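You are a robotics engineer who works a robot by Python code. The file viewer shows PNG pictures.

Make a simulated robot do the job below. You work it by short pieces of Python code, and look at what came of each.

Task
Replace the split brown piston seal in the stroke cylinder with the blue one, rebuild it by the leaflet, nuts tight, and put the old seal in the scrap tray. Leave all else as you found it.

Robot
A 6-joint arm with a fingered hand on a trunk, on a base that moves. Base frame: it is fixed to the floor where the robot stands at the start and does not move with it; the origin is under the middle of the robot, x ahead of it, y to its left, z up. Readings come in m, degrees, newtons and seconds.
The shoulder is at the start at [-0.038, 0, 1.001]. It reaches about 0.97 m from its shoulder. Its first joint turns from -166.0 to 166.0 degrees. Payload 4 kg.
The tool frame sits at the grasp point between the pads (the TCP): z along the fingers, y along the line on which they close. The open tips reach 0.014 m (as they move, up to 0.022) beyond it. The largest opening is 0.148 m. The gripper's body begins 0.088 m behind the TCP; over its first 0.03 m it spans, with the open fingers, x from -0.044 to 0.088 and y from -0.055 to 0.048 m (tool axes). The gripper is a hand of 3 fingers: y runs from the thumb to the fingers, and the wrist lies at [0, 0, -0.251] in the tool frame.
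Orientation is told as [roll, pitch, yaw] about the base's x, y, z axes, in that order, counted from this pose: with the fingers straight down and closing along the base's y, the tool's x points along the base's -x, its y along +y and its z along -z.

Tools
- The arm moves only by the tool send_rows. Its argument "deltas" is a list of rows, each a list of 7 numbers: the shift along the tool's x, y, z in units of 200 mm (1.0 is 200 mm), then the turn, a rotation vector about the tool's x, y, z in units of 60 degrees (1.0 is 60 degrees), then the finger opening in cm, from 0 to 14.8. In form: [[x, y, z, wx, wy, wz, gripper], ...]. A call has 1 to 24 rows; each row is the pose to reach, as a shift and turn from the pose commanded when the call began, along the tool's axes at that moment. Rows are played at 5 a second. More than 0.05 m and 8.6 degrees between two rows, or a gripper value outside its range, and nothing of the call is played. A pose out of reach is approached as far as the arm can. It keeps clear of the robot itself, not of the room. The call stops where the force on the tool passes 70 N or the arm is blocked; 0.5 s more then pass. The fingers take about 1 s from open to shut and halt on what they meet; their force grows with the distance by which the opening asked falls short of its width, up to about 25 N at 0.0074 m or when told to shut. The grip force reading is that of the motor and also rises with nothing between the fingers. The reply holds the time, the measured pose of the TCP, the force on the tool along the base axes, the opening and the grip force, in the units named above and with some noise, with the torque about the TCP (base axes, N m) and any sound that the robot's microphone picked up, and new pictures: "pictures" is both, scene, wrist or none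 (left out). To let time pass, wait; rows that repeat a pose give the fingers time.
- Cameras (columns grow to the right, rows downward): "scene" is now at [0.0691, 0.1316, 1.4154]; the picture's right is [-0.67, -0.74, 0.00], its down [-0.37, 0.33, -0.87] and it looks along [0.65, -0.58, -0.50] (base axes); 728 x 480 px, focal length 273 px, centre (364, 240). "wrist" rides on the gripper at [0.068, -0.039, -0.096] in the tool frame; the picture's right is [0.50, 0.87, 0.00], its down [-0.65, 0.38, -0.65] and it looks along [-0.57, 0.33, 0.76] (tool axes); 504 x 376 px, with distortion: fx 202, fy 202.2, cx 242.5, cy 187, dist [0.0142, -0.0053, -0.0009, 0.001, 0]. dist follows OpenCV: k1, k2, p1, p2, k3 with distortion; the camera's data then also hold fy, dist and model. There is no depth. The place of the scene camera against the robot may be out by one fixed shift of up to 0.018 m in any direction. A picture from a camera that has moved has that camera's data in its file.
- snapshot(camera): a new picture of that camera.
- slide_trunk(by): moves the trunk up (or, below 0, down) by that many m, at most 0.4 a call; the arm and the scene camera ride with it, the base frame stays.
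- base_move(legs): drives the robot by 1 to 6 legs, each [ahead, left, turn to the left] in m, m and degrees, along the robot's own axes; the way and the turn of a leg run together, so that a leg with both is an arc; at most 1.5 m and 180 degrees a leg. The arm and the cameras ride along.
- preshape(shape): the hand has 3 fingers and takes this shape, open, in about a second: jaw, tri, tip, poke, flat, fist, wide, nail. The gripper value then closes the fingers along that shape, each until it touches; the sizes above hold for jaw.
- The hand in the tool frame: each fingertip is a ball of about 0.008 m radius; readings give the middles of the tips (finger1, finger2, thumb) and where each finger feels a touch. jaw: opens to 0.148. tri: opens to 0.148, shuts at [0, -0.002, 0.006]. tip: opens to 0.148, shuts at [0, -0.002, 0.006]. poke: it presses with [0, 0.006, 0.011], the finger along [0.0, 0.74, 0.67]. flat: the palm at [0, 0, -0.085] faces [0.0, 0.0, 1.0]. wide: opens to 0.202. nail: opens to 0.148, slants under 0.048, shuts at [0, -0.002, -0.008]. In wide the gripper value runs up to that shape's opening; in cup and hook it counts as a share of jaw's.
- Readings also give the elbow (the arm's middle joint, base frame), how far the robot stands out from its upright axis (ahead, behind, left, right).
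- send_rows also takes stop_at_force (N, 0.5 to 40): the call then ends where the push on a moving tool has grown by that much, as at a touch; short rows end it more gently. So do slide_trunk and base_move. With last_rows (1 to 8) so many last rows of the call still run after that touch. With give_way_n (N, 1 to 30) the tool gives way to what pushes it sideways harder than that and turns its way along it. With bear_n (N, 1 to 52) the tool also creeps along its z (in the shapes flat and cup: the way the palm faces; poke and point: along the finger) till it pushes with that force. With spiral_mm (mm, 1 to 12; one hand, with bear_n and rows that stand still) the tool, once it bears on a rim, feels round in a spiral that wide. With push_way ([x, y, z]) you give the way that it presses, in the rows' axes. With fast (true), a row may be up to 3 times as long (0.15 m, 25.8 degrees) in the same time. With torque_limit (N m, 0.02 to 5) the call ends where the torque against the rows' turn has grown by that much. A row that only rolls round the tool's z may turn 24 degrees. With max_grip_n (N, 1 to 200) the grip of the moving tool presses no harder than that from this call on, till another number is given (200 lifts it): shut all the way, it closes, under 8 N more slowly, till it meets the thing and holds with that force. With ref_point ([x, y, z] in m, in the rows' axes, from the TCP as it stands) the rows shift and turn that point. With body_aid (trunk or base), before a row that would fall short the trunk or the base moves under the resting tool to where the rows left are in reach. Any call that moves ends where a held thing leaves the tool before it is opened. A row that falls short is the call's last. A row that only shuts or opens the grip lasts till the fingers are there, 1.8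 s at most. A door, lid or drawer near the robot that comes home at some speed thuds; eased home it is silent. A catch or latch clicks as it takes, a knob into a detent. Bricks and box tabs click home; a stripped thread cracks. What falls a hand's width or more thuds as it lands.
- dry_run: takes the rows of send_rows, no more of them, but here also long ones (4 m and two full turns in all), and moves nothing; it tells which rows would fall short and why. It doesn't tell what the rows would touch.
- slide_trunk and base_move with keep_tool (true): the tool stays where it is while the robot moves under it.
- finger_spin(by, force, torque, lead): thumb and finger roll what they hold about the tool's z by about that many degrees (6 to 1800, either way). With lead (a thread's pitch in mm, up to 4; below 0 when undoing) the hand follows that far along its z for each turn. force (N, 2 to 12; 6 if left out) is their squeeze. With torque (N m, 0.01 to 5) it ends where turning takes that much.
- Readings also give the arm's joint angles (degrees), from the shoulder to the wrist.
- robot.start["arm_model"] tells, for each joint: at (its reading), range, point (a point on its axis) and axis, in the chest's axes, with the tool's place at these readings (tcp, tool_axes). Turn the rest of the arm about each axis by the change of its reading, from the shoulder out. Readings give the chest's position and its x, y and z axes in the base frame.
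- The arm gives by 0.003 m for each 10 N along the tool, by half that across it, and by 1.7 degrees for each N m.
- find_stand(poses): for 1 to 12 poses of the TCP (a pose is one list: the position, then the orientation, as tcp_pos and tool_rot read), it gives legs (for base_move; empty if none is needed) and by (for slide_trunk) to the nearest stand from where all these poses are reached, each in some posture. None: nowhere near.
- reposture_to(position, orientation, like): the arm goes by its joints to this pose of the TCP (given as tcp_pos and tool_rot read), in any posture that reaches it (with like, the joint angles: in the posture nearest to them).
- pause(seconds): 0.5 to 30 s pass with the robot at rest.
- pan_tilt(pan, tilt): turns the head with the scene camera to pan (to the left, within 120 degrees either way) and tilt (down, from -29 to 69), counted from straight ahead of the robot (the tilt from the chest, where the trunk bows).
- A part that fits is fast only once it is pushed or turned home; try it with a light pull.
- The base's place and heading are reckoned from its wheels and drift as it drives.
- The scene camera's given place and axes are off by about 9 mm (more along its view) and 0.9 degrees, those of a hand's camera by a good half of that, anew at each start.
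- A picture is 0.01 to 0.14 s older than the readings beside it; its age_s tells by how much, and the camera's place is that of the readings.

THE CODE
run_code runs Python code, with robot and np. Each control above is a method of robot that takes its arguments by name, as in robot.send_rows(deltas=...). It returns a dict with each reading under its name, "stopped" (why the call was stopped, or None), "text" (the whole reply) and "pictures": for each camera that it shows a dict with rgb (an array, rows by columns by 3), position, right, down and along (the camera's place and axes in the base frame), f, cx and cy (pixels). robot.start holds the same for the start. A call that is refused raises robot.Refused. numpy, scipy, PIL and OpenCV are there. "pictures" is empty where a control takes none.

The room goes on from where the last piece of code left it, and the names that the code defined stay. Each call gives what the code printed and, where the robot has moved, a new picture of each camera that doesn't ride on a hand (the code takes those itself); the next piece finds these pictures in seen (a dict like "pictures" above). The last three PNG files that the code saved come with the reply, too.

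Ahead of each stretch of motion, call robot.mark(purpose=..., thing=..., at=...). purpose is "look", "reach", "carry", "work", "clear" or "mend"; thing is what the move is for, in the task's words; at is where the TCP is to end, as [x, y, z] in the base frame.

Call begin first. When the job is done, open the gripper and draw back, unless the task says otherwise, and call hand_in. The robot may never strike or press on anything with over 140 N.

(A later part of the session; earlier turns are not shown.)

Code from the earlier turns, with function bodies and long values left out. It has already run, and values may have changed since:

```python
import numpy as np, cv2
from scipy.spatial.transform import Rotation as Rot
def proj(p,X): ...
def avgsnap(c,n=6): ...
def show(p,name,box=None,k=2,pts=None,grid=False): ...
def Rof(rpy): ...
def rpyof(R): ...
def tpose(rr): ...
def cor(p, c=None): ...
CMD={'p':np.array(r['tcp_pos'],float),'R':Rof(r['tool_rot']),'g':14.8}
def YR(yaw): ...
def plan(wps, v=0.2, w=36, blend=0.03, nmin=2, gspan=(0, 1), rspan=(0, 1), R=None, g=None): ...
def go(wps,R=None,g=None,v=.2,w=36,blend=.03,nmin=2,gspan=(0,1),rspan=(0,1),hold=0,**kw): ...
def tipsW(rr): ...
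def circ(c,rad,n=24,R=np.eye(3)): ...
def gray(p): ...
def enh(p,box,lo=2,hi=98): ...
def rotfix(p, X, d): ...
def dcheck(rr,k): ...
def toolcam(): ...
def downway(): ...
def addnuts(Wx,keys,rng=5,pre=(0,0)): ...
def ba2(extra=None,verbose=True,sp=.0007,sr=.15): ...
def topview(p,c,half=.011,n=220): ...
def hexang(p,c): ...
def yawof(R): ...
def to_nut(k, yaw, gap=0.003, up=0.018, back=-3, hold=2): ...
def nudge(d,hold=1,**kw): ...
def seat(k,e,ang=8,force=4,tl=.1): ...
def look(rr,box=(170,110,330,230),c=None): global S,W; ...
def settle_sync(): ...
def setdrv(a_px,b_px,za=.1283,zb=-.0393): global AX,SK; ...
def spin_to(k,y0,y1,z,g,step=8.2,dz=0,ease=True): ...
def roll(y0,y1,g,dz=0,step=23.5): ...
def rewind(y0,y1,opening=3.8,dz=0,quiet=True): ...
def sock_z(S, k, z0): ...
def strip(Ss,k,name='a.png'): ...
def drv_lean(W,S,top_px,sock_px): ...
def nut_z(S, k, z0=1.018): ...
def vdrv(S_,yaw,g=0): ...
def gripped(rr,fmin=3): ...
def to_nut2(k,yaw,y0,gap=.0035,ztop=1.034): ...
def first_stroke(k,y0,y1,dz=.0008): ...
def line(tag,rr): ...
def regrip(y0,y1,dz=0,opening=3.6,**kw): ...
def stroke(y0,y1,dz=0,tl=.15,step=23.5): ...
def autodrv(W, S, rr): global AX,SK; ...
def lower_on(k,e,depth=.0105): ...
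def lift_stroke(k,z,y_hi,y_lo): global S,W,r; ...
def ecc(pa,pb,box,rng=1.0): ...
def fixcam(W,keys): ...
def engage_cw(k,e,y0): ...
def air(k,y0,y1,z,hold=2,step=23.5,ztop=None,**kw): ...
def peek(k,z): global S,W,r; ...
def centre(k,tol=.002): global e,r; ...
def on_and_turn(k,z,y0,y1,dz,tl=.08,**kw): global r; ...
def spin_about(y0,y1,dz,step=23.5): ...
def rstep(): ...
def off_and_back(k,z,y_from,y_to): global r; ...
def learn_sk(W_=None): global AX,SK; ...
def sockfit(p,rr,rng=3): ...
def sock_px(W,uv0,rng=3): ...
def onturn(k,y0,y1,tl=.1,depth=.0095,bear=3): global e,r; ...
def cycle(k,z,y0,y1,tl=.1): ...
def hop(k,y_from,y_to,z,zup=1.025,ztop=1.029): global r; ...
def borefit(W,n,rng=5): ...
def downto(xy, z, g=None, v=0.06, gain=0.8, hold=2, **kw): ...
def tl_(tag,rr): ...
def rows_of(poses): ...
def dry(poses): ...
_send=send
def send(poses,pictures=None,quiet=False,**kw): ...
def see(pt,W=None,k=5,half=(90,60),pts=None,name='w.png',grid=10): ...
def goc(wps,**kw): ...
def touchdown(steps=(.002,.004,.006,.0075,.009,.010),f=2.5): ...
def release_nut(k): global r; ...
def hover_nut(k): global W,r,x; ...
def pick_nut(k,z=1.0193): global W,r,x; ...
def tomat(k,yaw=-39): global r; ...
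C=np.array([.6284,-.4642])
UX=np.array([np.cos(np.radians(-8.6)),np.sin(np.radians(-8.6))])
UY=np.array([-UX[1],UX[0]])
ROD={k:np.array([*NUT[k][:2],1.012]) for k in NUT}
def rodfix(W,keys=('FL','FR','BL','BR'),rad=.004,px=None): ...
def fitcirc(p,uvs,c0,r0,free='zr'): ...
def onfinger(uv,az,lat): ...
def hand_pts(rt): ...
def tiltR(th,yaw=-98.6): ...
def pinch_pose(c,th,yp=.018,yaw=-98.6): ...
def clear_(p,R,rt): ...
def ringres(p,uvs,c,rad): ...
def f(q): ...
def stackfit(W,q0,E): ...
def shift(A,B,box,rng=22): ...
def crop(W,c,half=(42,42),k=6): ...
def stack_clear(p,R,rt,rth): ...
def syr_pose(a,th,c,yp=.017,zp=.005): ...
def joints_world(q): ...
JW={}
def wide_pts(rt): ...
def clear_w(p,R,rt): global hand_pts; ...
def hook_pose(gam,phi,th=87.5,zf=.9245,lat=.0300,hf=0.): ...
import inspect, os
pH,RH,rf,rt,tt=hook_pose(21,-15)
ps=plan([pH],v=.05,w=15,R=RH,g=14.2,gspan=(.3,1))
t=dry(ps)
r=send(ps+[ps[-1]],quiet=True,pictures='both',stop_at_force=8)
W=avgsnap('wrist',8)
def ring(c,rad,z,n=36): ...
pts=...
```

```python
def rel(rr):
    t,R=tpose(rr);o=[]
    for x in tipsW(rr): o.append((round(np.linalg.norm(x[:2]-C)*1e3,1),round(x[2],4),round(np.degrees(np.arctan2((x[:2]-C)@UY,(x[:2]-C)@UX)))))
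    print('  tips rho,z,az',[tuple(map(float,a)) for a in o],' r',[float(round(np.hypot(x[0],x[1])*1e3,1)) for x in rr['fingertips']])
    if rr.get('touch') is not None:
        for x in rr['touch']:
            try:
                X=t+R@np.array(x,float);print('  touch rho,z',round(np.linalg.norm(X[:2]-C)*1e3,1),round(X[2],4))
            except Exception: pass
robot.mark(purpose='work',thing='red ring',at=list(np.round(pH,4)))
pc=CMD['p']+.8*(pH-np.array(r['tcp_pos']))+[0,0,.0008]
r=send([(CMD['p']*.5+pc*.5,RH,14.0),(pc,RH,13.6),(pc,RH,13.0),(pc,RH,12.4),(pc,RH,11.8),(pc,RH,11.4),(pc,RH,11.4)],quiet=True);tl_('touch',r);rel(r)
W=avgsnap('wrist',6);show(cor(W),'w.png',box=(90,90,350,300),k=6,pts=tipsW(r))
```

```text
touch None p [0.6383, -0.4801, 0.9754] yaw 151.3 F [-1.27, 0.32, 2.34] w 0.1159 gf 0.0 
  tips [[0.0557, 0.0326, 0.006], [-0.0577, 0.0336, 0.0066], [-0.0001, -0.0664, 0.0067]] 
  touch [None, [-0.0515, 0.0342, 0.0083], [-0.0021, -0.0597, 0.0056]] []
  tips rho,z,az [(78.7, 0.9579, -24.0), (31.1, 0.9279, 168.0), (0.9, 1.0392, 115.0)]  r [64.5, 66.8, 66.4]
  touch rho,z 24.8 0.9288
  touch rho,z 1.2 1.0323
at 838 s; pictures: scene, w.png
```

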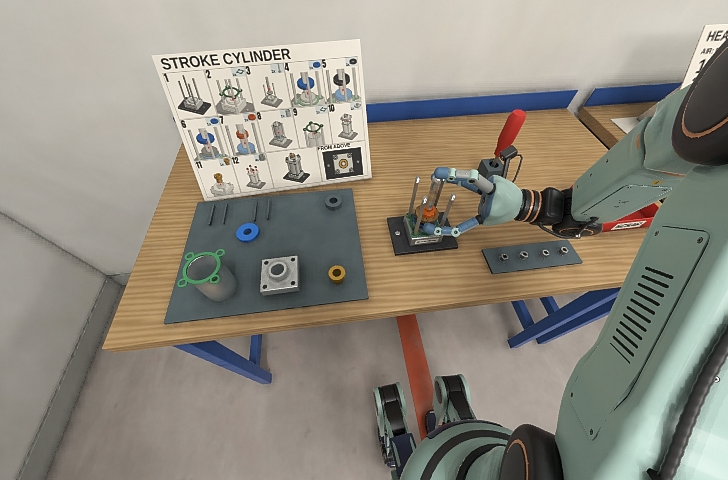

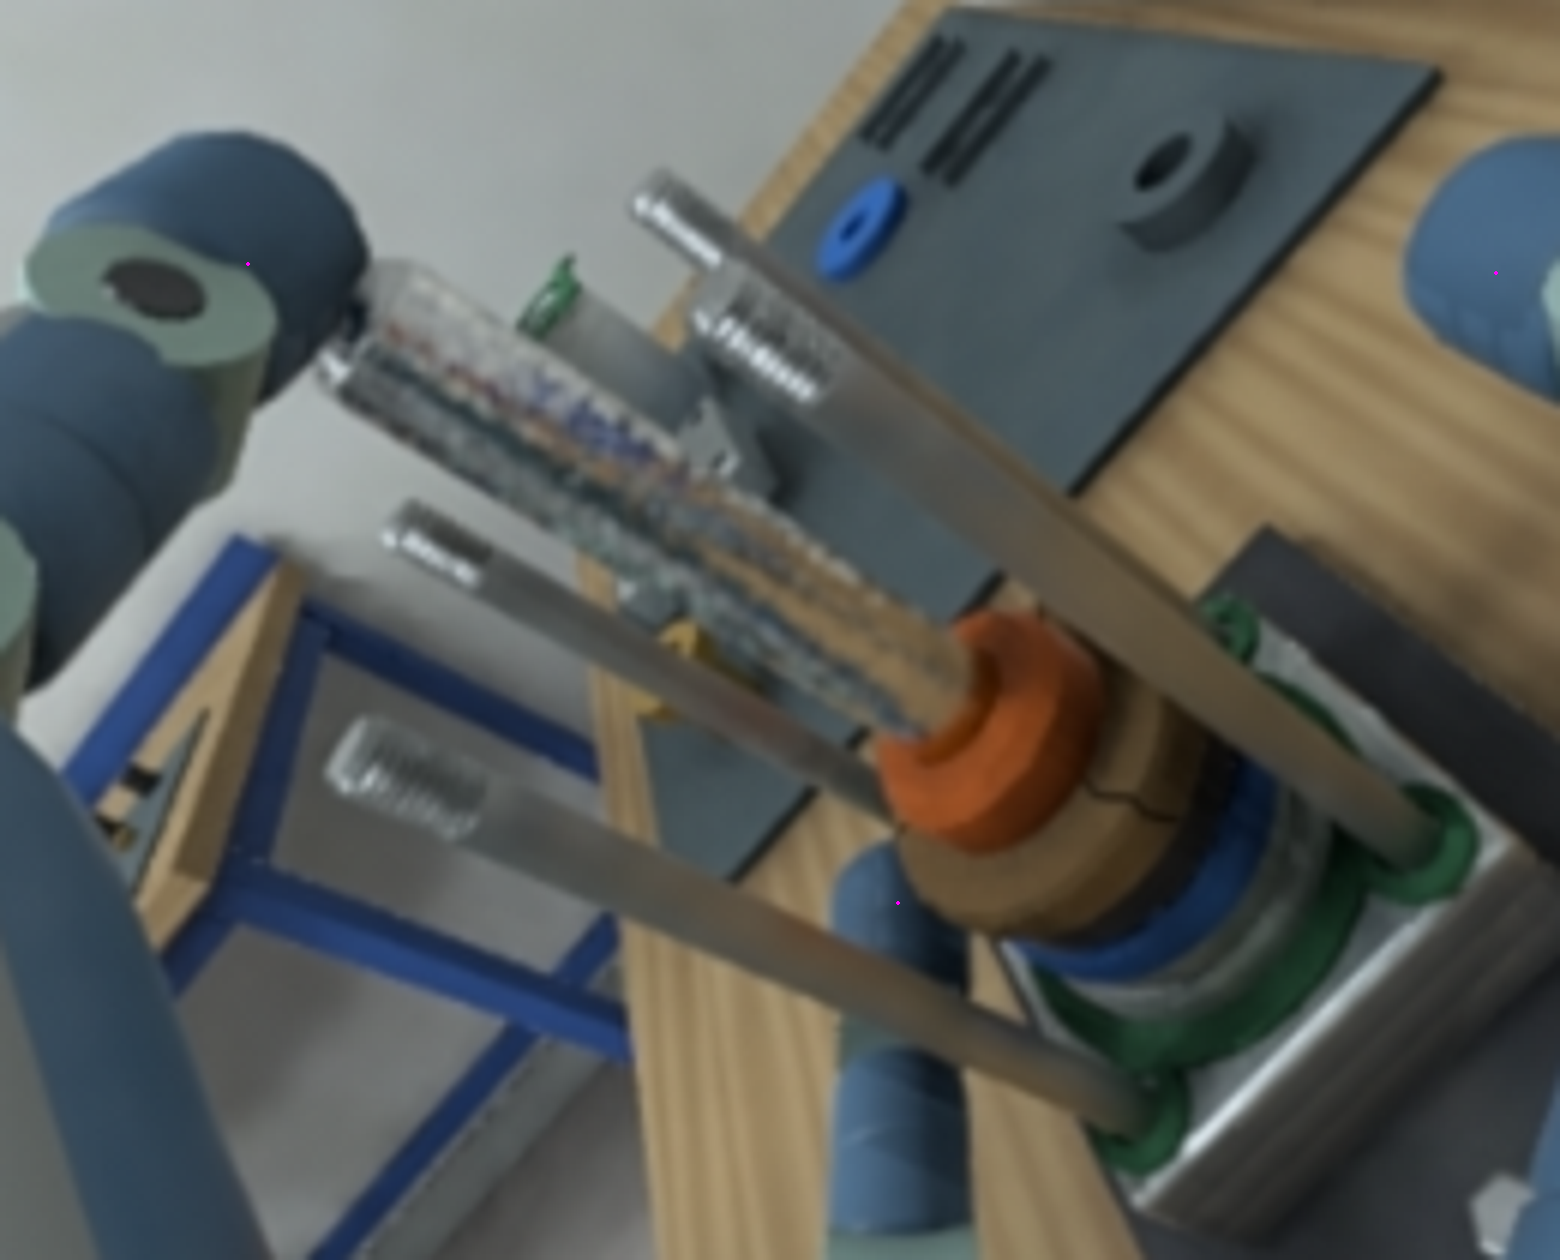

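```python
pc=CMD['p']+[0.0003,0,-.0022]
r=send([(pc,RH,11.4),(pc,RH,11.4),(pc,RH,11.4)],quiet=True);tl_('touch',r);rel(r)
```

```text
touch None p [0.6386, -0.4811, 0.9732] yaw 151.2 F [-2.23, 0.65, 3.66] w 0.114 gf 0.1 
  tips [[0.0557, 0.0326, 0.006], [-0.0569, 0.0324, 0.0064], [-0.0002, -0.0665, 0.0061]] 
  touch [None, [-0.0514, 0.0336, 0.0083], [-0.0016, -0.0604, 0.0067]] []
  tips rho,z,az [(79.4, 0.9553, -24.0), (30.2, 0.9273, 169.0), (0.7, 1.0372, -84.0)]  r [64.5, 65.5, 66.5]
  touch rho,z 24.4 0.9275
  touch rho,z 0.6 1.0309
at 840 s; pictures: scene
```

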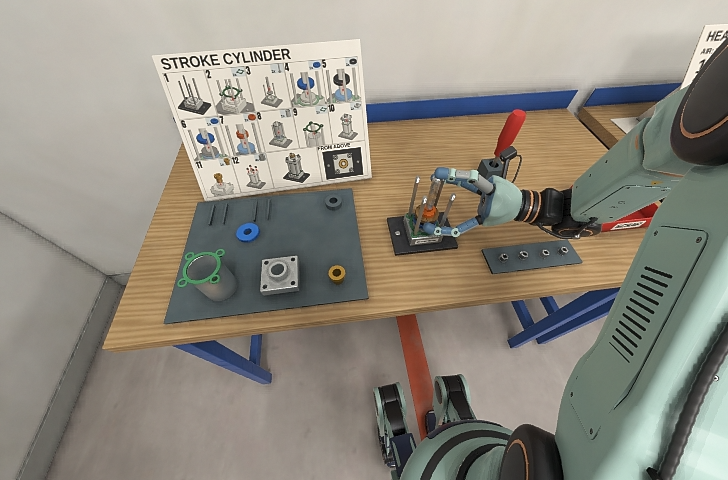

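```python
side=np.r_[Rot.from_euler('z',-21,degrees=True).apply(np.r_[UX,0])[:2],0]
pc=CMD['p']+side*.0008+[0,0,-.003]
r=send([(pc,RH,11.4),(pc,RH,11.4),(pc,RH,11.4)],quiet=True);tl_('touch',r);rel(r)
W=avgsnap('wrist',6);show(cor(enh(W,(200,170,320,280))),'w.png',box=(200,170,320,280),k=9,pts=tipsW(r))
```

```text
touch None p [0.6385, -0.4807, 0.972] yaw 151.2 F [-1.85, 0.92, 8.88] w 0.1138 gf 0.1 
  tips [[0.0557, 0.0326, 0.006], [-0.056, 0.032, 0.0061], [-0.0001, -0.0675, 0.0059]] 
  touch [None, [-0.0502, 0.0329, 0.0083], [-0.0011, -0.0629, 0.0056]] []
  tips rho,z,az [(79.0, 0.954, -24.0), (29.9, 0.9269, 169.0), (0.9, 1.0371, -103.0)]  r [64.5, 64.5, 67.5]
  touch rho,z 23.8 0.9274
  touch rho,z 1.4 1.0324
at 841 s; pictures: scene, w.png
```

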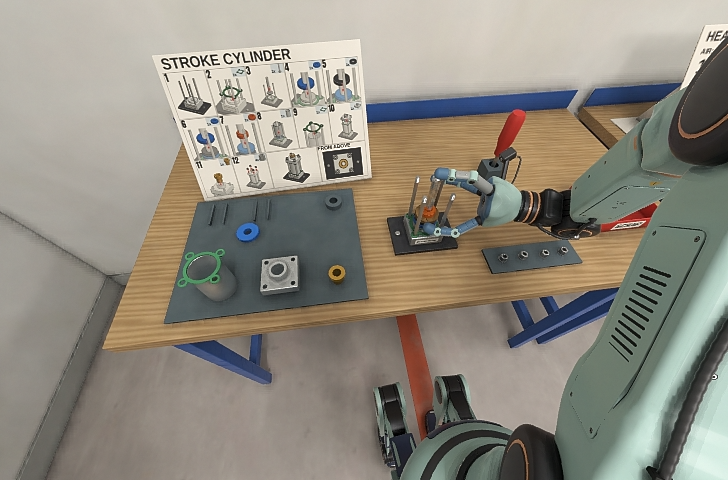

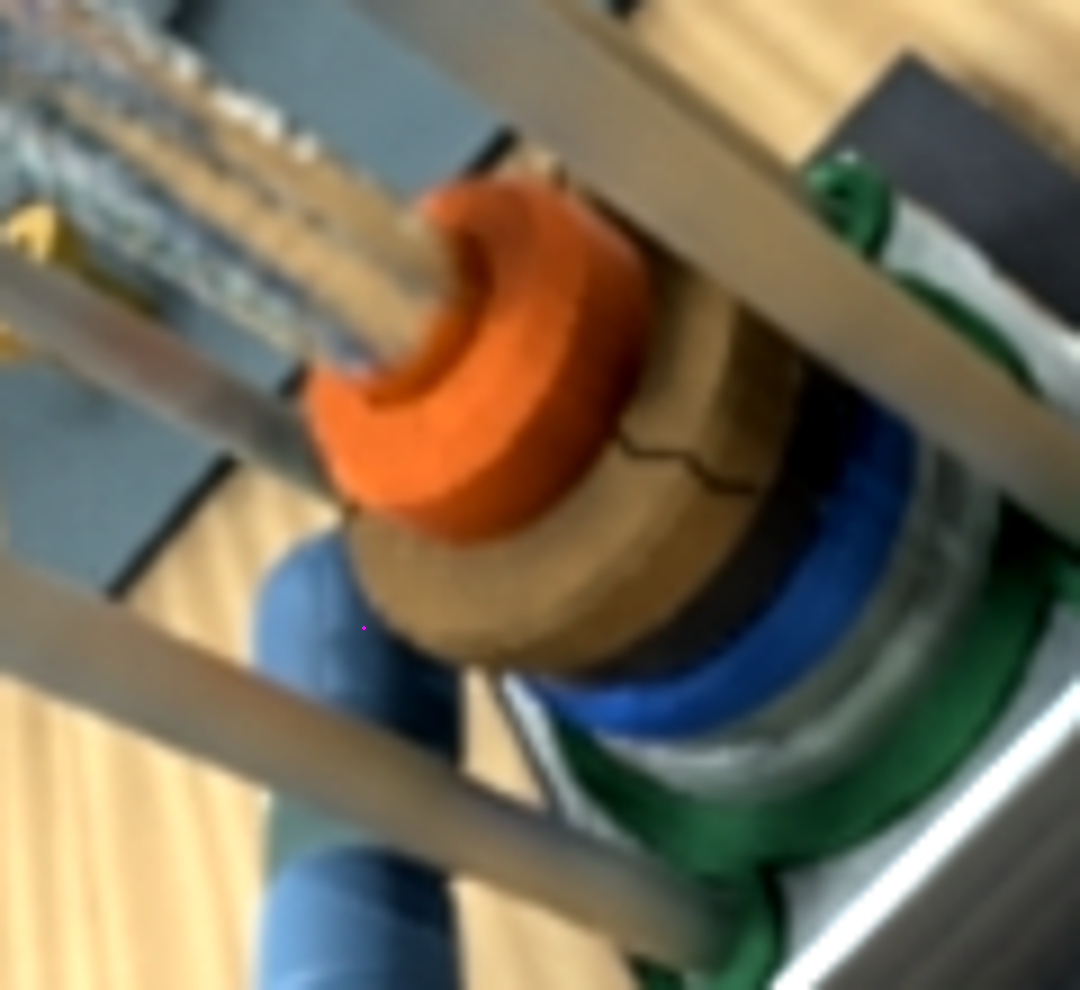

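```python
pc=CMD['p']+side*.0022+[0,0,.0005]
r=send([(CMD['p'],RH,12.0),(pc,RH,12.0),(pc,RH,12.0),(pc,RH,12.0)],quiet=True);tl_('touch',r);rel(r)
```

```text
touch None p [0.6398, -0.4818, 0.9721] yaw 151.1 F [-2.73, 0.73, 7.36] w 0.1197 gf 0.0 
  tips [[0.0583, 0.0337, 0.006], [-0.0588, 0.035, 0.0061], [-0.0001, -0.0675, 0.0059]] 
  touch [None, [-0.0534, 0.0355, 0.0081], [-0.0004, -0.0631, 0.0061]] []
  tips rho,z,az [(83.7, 0.9542, -24.0), (29.9, 0.923, 170.0), (1.6, 1.037, -58.0)]  r [67.3, 68.4, 67.5]
  touch rho,z 24.2 0.9238
  touch rho,z 2.3 1.0327
at 842 s; pictures: scene
```

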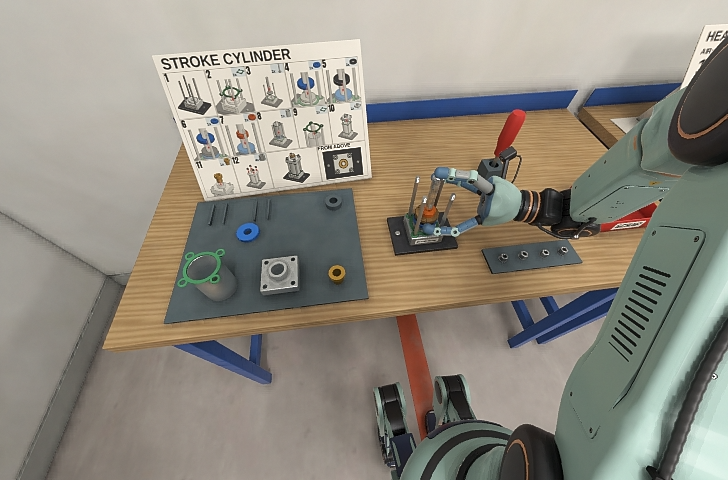

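```python
W0_=avgsnap('wrist',4)
r=send([(pc,RH,11.4),(pc,RH,10.8),(pc,RH,10.2),(pc,RH,10.2)],quiet=True,max_grip_n=12);tl_('sq',r);rel(r)
W=avgsnap('wrist',6);show(cor(enh(W,(200,170,320,280))),'w.png',box=(200,170,320,280),k=9,pts=tipsW(r))
```

```text
sq None p [0.6384, -0.48, 0.9712] yaw 151.1 F [-3.54, 1.61, 6.61] w 0.1069 gf 0.1 
  tips [[0.051, 0.0301, 0.0058], [-0.0559, 0.0324, 0.0053], [0.0003, -0.0667, 0.0047]] 
  touch [None, [-0.0512, 0.0318, 0.0067], [0.0003, -0.0633, 0.0052]] []
  tips rho,z,az [(73.5, 0.9547, -24.0), (29.9, 0.9256, 169.0), (1.5, 1.0356, -113.0)]  r [59.2, 64.6, 66.7]
  touch rho,z 25.3 0.9273
  touch rho,z 1.4 1.0323
at 844 s; pictures: scene, w.png
```

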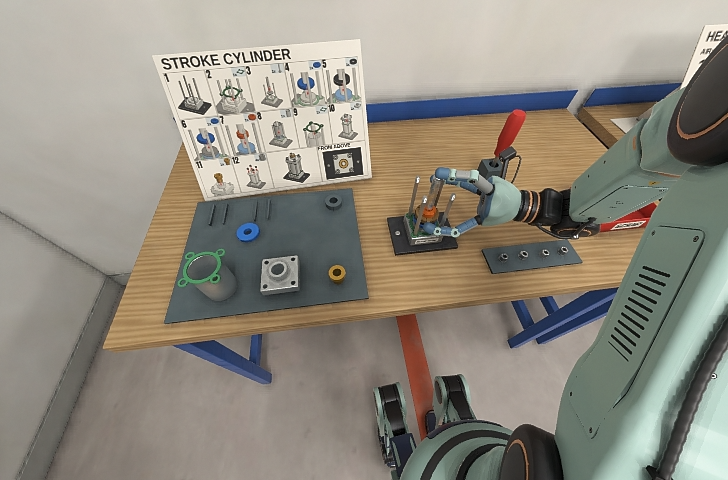

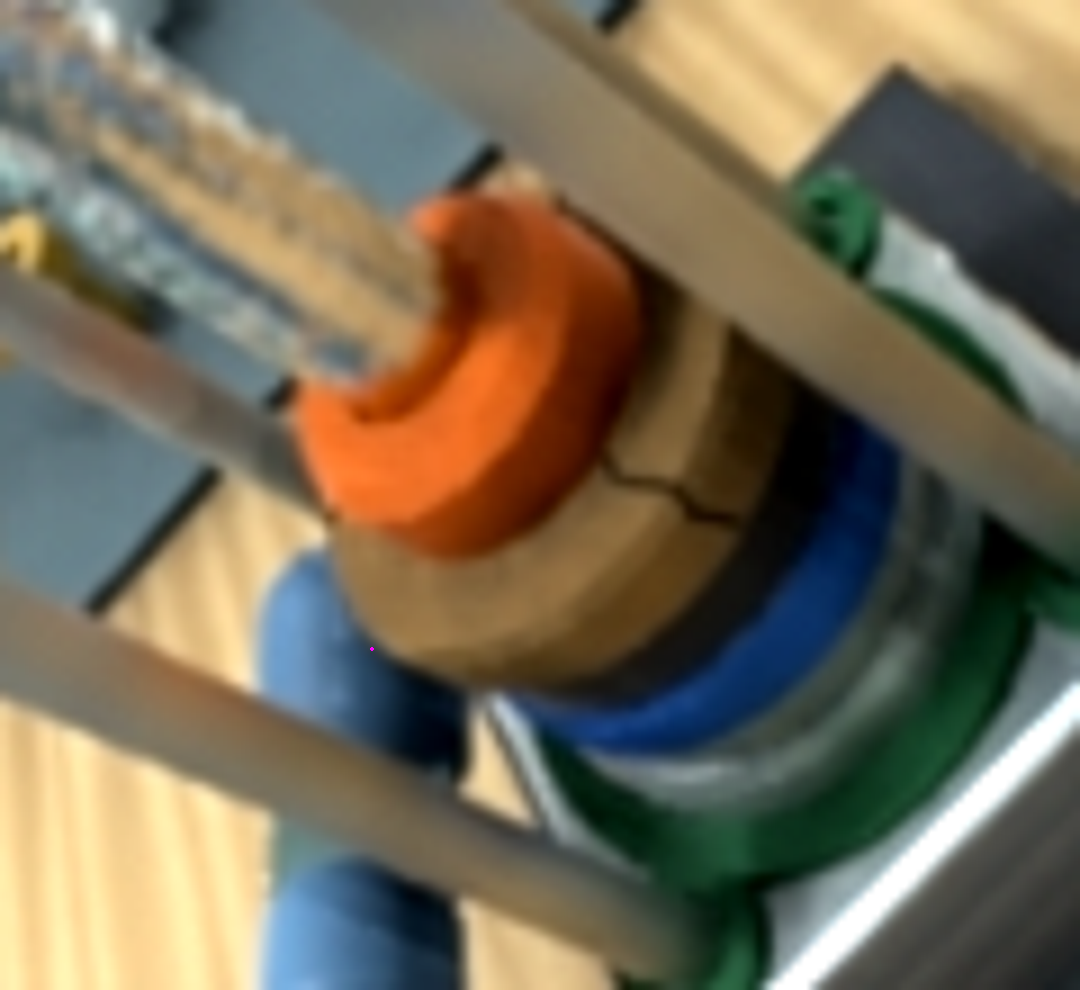

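```python
for g in (9.0,7.8,6.6):
    r=send([(pc,RH,(CMD['g']+g)/2),(pc,RH,g),(pc,RH,g)],quiet=True,max_grip_n=200);tl_('sq %.1f'%g,r);rel(r)
    tp=tipsW(r)
    if tp[1][2]>.9285 or np.linalg.norm(tp[2][:2]-C)>.005: break
W=avgsnap('wrist',6);show(cor(enh(W,(190,150,320,280))),'w.png',box=(190,150,320,280),k=8,pts=tipsW(r))
```

```text
sq 9.0 None p [0.6404, -0.4813, 0.9739] yaw 151.0 F [-5.07, 2.66, 15.78] w 0.0946 gf 0.0 
  tips [[0.0462, 0.0266, 0.0065], [-0.0482, 0.0219, 0.0059], [-0.0001, -0.0639, 0.0055]] 
  touch [None, [-0.0476, 0.0292, 0.0034], [-0.0011, -0.059, 0.004]] []
  tips rho,z,az [(70.4, 0.9597, -23.0), (22.6, 0.9403, 170.0), (2.8, 1.0354, -48.0)]  r [53.3, 52.9, 63.9]
  touch rho,z 21.0 0.9335
  touch rho,z 4.1 1.0305
at 847 s; pictures: scene, w.png
```

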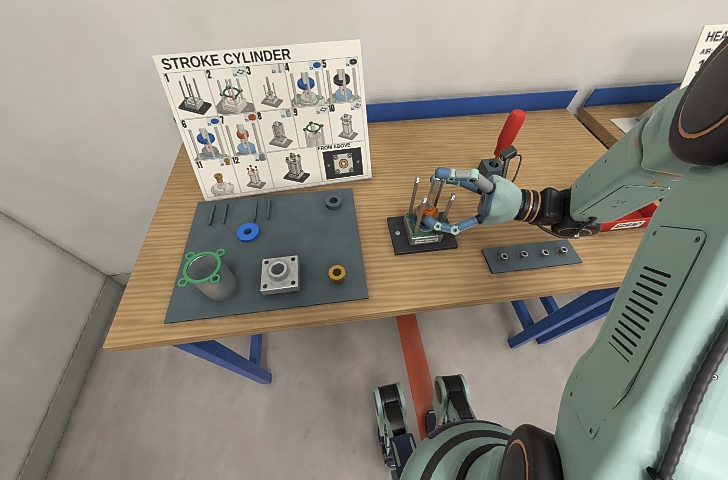

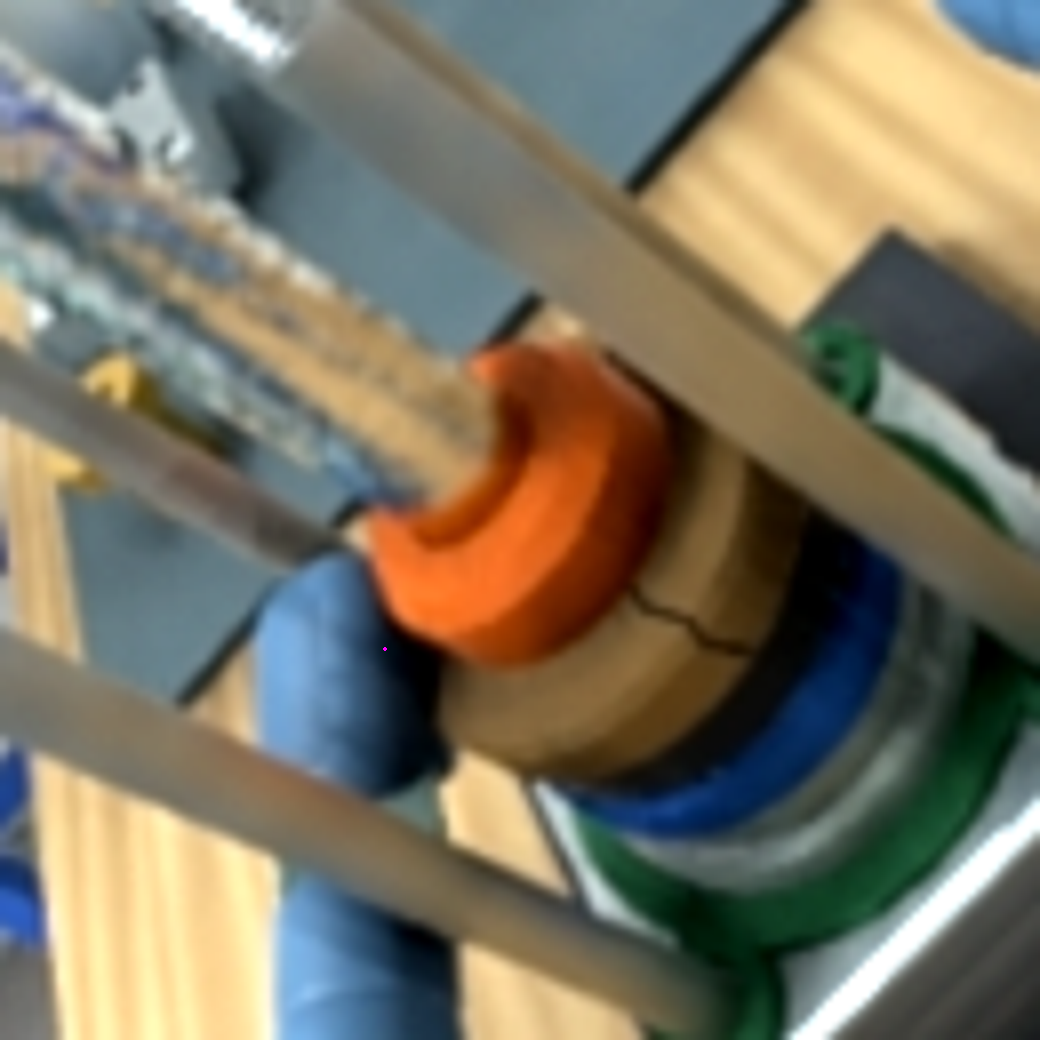

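```python
def rowsclear(ps,sub=3,p0=None):
    prev=(CMD['p'],CMD['R'],CMD['g']) if p0 is None else p0;out=[]
    for cur in ps:
        m={}
        for s in np.linspace(0,1,sub+1)[1:]:
            p=prev[0]*(1-s)+cur[0]*s;R=Rot.from_rotvec(Rot.from_matrix(cur[1]@prev[1].T).as_rotvec()*s).as_matrix()@prev[1];g=prev[2]*(1-s)+cur[2]*s
            for k,v in clear_(p,R,min(8+5*g,56)).items() if g<9.6 else clear_w(p,R,8+5*g).items(): m[k]=min(m.get(k,99),v[0])
        k=min(m,key=m.get);out.append((k,m[k]));prev=cur
    return out
def chain(segs):
    # plan several stretches one after the other without moving
    sv=dict(CMD);out=[]
    try:
        for wps,kw in segs:
            ps=plan(wps,**kw);out+=ps;CMD['p'],CMD['R'],CMD['g']=ps[-1]
    finally: CMD.update(sv)
    return out
P1=CMD['p']+[0,0,.004]-side*.002
YG=-128.6
sv=dict(CMD);CMD['p'],CMD['g']=P1,14.8
ps=plan([P1-RH[:,2]*.03-side*.008+[0,0,.012],P1-RH[:,2]*.05+[0,0,.10],np.r_[C,1.10],np.r_[C,1.045]],R=YG,g=4.0,rspan=(.15,.85),gspan=(.35,.9),v=.15,w=36,blend=.04)
print(len(ps),rowsclear(ps));print(dry(ps)[:300]);CMD.update(sv)
print(JW)
```

```text
28 [('FR', 8.4), ('FR', 9.0), ('FR', 10.2), ('FR', 12.1), ('FR', 14.0), ('FR', 15.6), ('FR', 16.7), ('FR', 16.5), ('FR', 18.6), ('FR', 24.7), ('FR', 32.4), ('FR', 39.6), ('FR', 44.7), ('FR', 48.4), ('FR', 50.0), ('FR', 51.1), ('FR', 52.5), ('piston', 58.1), ('piston', 55.2), ('piston', 49.6), ('piston', 40.1), ('piston', 30.5), ('piston', 23.2), ('piston', 18.6), ('piston', 15.6), ('piston', 13.9), ('piston', 13.1), ('piston', 12.9)]
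every row is in reach
fingertips at the last pose, as now bent (base frame): [[0.68, -0.447, 1.034], [0.617, -0.518, 1.035], [0.58, -0.426, 1.036]]
{34.5: (11.8, 45.9, -8.9, 51.2, -42.6), 50.5: (12, 57.6, -10.7, 57.2, -45.1), 60: (11, 64.3, -12.4, 60.3, -46.5), 85: (4, 81.5, -20.4, 68.5, -52.4), 110: (-12, 96.0, -30.9, 73.7, -57.2)}
at 847 s; pictures: scene
```

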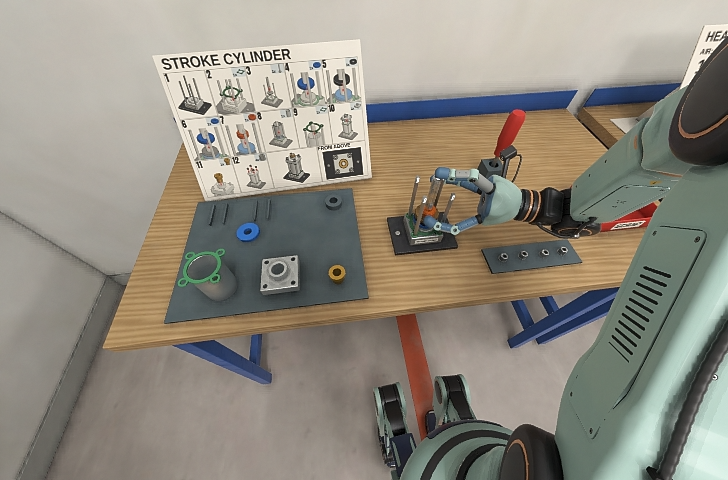

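```python
robot.mark(purpose='clear',thing='red ring',at=list(np.round(P1,4)))
pa=CMD['p'].copy()
r=send([(pa+(P1-pa)*s,RH,g) for s,g in [(.4,10),(.8,11.5),(1,13.2),(1,14.8)]],quiet=True);tl_('open',r)
r=robot.preshape(shape='tip');LAST=r;CMD['g']=14.8
WH=avgsnap('wrist',16);SH=avgsnap('scene',10)
b=(215,175,345,295);show(cor(enh(WH,b)),'w.png',box=b,k=10,grid=10)
```

```text
open None p [0.6397, -0.4797, 0.9732] yaw 151.1 F [0.0, 0.5, 0.4] w 0.1472 gf 0.0 
  tips [[0.0712, 0.0411, 0.0051], [-0.071, 0.0411, 0.0052], [-0.001, -0.0815, 0.0066]] 
  touch None []
at 849 s; pictures: scene, w.png
```

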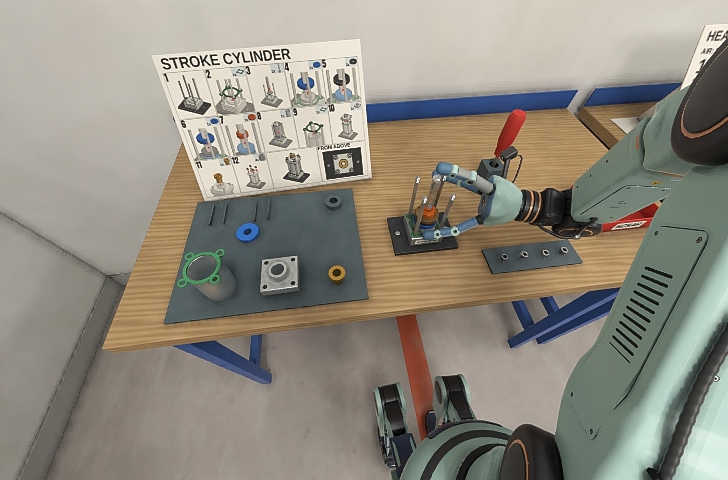

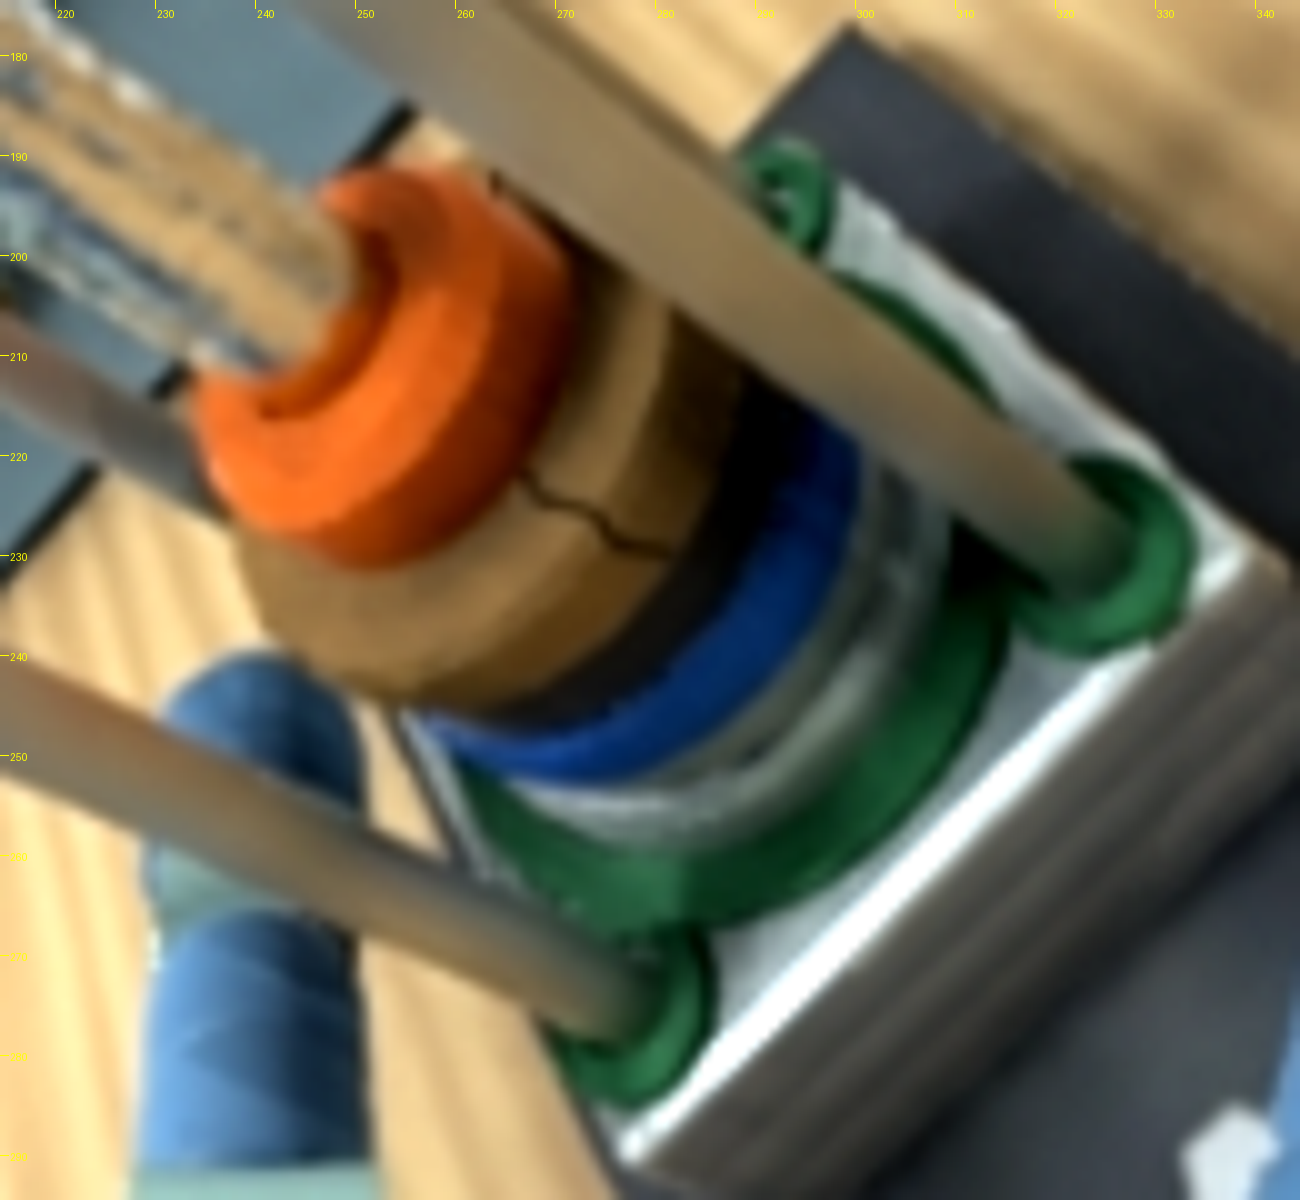

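```python
ps=plan([P1-RH[:,2]*.03-side*.008+[0,0,.012],P1-RH[:,2]*.05+[0,0,.10],np.r_[C,1.10],np.r_[C,1.045]],R=YG,g=4.0,rspan=(.15,.85),gspan=(.35,.9),v=.18,w=40,blend=.04)
print(len(ps),min(x[1] for x in rowsclear(ps)));t=dry(ps);assert t.startswith('every row'),t
robot.mark(purpose='reach',thing='piston rod',at=[*np.round(C,4),1.026])
for i in range(0,len(ps),24): r=send(ps[i:i+24],quiet=True);assert not r['stopped'],r['text']
tl_('hover',r);print(r['joint angles'])
W=avgsnap('wrist',8)
pts=ring(C,.006,1.032,12)+[[*ROD[k][:2],1.012] for k in ROD]+ring(C,.0237,.934)
show(cor(W),'w.png',box=(150,40,350,240),k=6,pts=pts)
```

```text
26 8.4
hover None p [0.6283, -0.4648, 1.0452] yaw -128.7 F [-0.9, 0.6, 0.1] w 0.0399 gf 0.0 
  tips [[0.024, 0.0136, 0.0063], [-0.0237, 0.0136, 0.0059], [0.0004, -0.0282, 0.0061]] 
  touch None []
[-2.4, -1.4, 0.0, 97.6, -0.6, 72.7, 32.7]
at 855 s; pictures: scene, w.png
```

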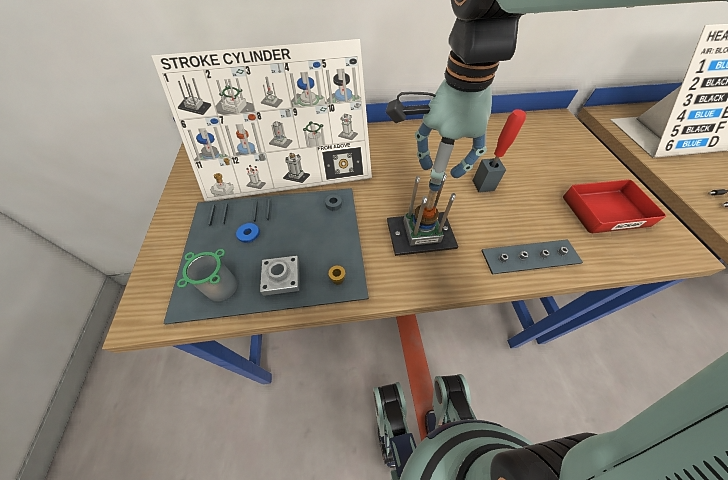

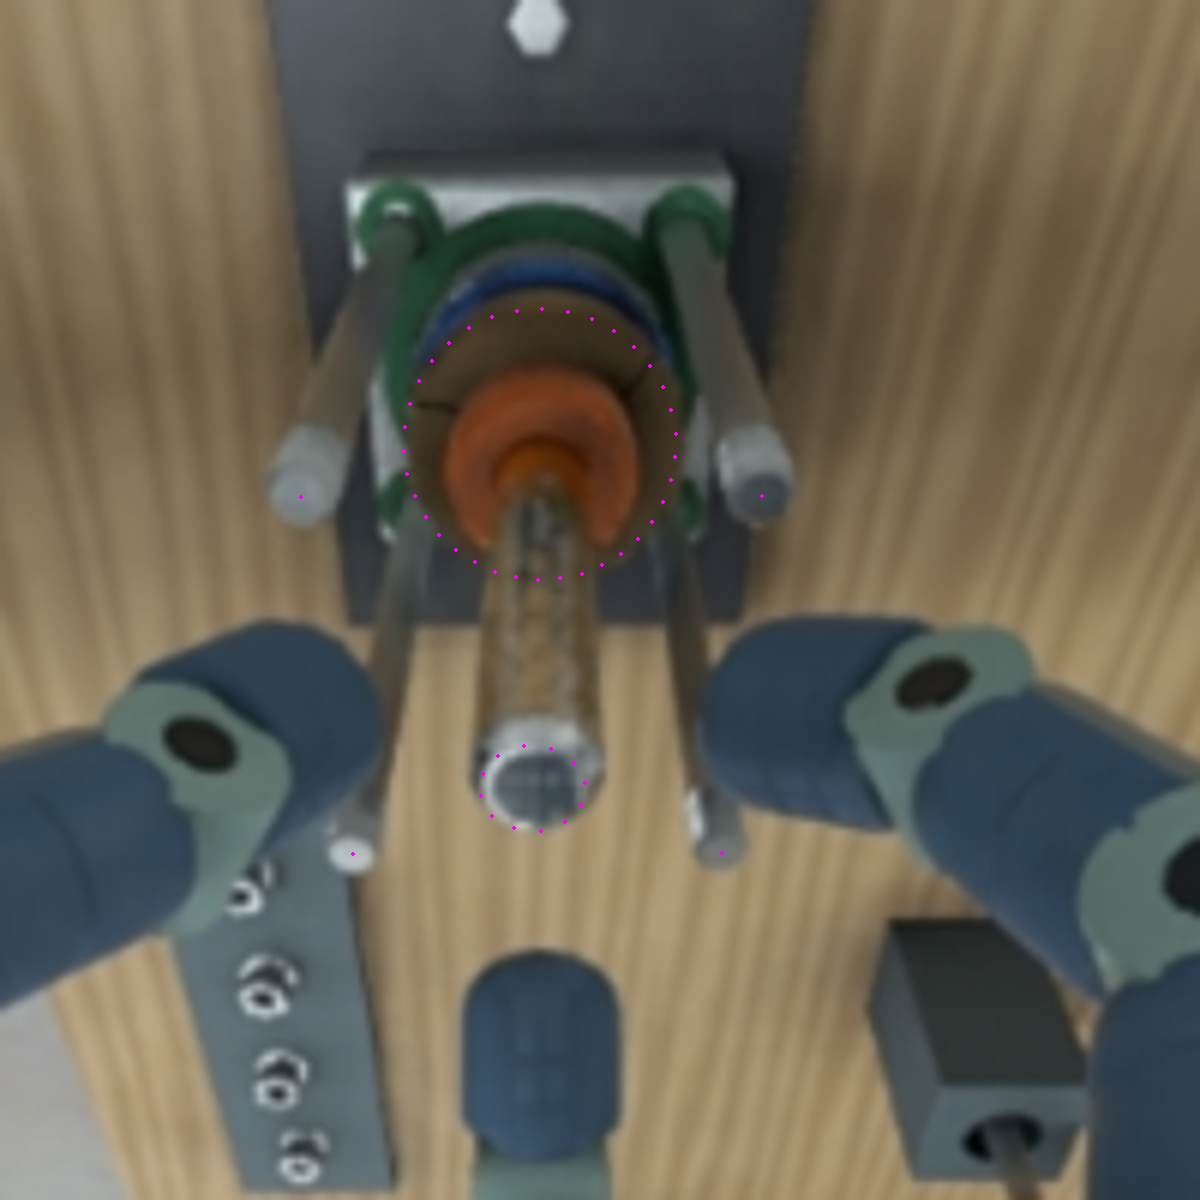

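```python
RG=YR(YG)
r=go([np.r_[C+[0,.0003],1.026]],g=2.6,v=.06,quiet=True);tl_('down',r)
r=send([(CMD['p'],RG,0.0)]*3,quiet=True,max_grip_n=200);tl_('grip',r)
PG=np.array(r['tcp_pos']);PGc=CMD['p'].copy()
WG1=avgsnap('wrist',6);F0=robot.pause(seconds=.5);print(F0['wrist_force'],F0.get('mean force'))
show(cor(WG1),'w.png',box=(150,40,350,240),k=6,pts=pts)
```

```text
down None p [0.6293, -0.465, 1.0274] yaw -128.7 F [0.2, -0.6, 1.0] w 0.0258 gf 7.6 
  tips [[0.0128, 0.0069, 0.0034], [-0.0122, 0.0075, 0.0029], [0.0005, -0.0168, 0.0042]] 
  touch [None, None, [-0.0003, -0.0101, 0.004]] []
grip None p [0.6292, -0.4654, 1.0255] yaw -128.7 F [-0.22, 0.74, -0.07] w 0.0234 gf 20.8 
  tips [[0.0096, 0.0055, 0.0038], [-0.0102, 0.0055, 0.0018], [0.0006, -0.0155, 0.003]] 
  touch [[0.0081, 0.003, 0.0024], [-0.0064, 0.0029, 0.0026], [0.0007, -0.0104, 0.0022]] []
[0.0, -0.1, -0.2] [0.0, 0.01, 0.14]
at 858 s; pictures: scene, w.png
```

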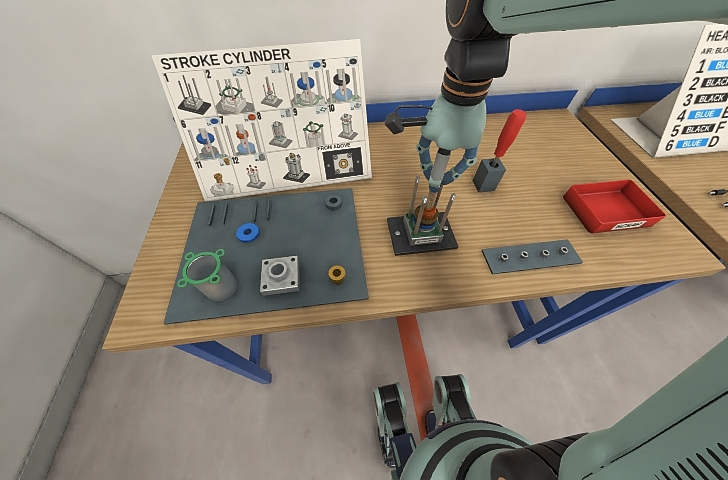

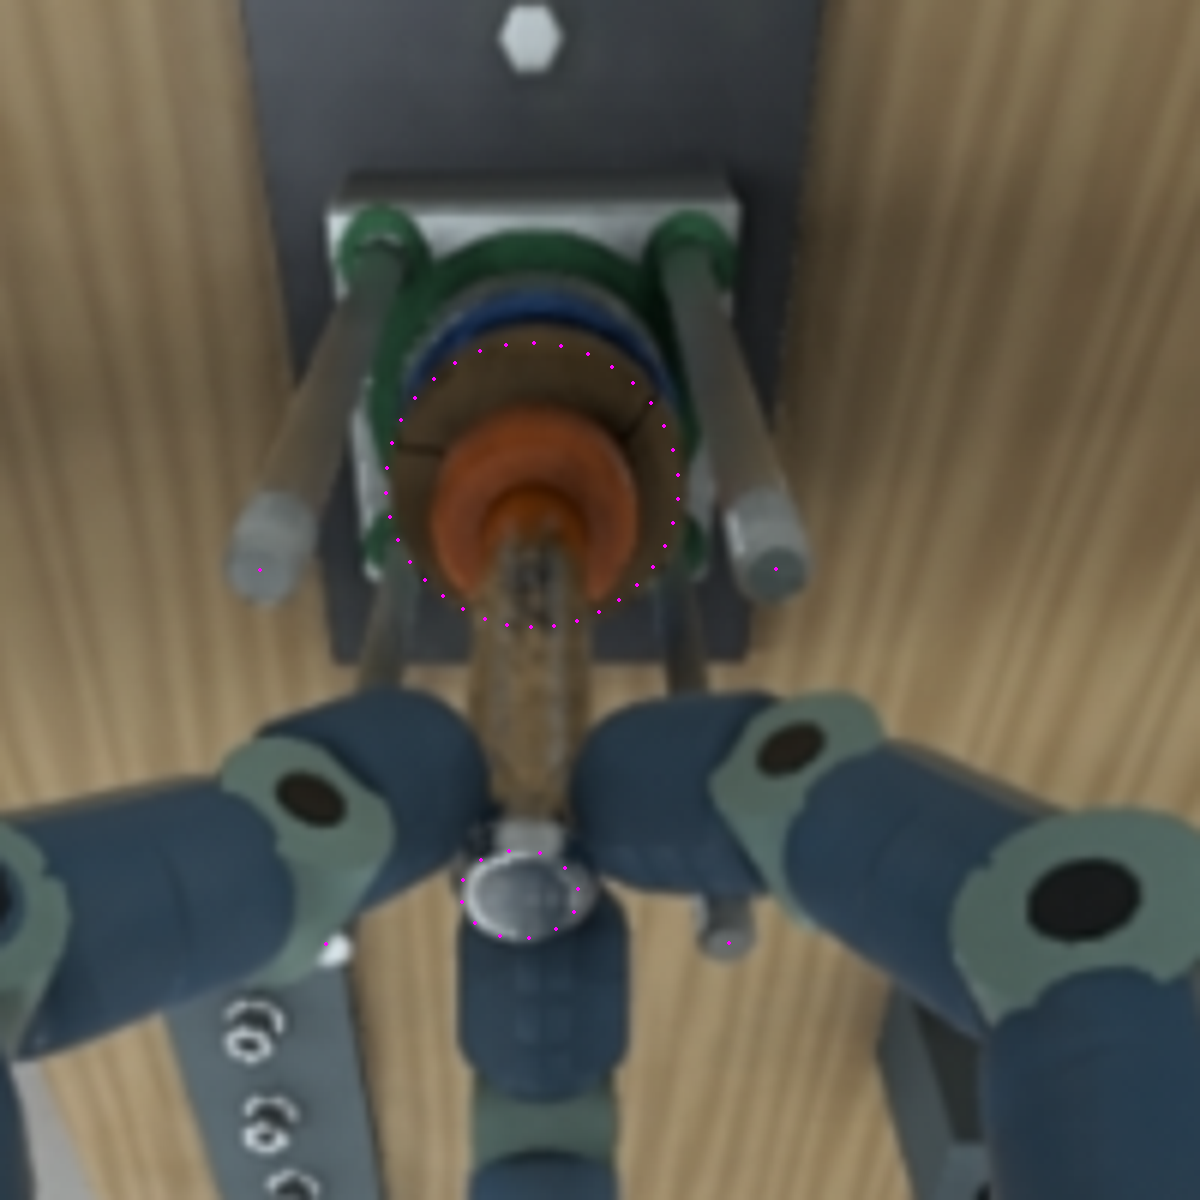

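```python
robot.mark(purpose='work',thing='piston rod (free the red ring)',at=[*np.round(C,4),1.13])
r=go([CMD['p']+[0,0,.016]],v=.03,quiet=True);tl_('up',r)
assert r['wrist_force'][2]<-2 and r['width']>.02
r=go([PGc+[0,0,.105]],v=.08,quiet=True);tl_('up',r)
WG2=avgsnap('wrist',8);SG2=avgsnap('scene',10)
dz=r['tcp_pos'][2]-PG[2];c2=C+(np.array(r['tcp_pos'])-PG)[:2]
pts=ring(c2,.006,1.032+dz,12)+[[*ROD[k][:2],1.012] for k in ROD]+ring(c2,.0237,.934+dz)
show(cor(WG2),'w.png',box=(150,40,350,240),k=6,pts=pts);show(SG2,'s.png',box=(390,110,490,260),k=7)
```

```text
up None p [0.6289, -0.4641, 1.0412] yaw -128.7 F [-0.5, -0.1, -3.2] w 0.0224 gf 24.5 
  tips [[0.0096, 0.0063, 0.002], [-0.0087, 0.0056, 0.0018], [0.0006, -0.0155, 0.003]] 
  touch [[0.0068, 0.0021, 0.0029], [-0.0055, 0.0016, 0.0019], [0.0005, -0.0107, 0.003]] []
up None p [0.6289, -0.4649, 1.1298] yaw -128.7 F [-0.5, 0.1, -3.4] w 0.0224 gf 24.6 
  tips [[0.0096, 0.0063, 0.002], [-0.0087, 0.0056, 0.0018], [0.0006, -0.0155, 0.003]] 
  touch [[0.0072, 0.0024, 0.0024], [-0.0053, 0.0032, 0.0024], [0.0004, -0.0097, 0.0035]] []
at 861 s; pictures: scene, w.png, s.png
```

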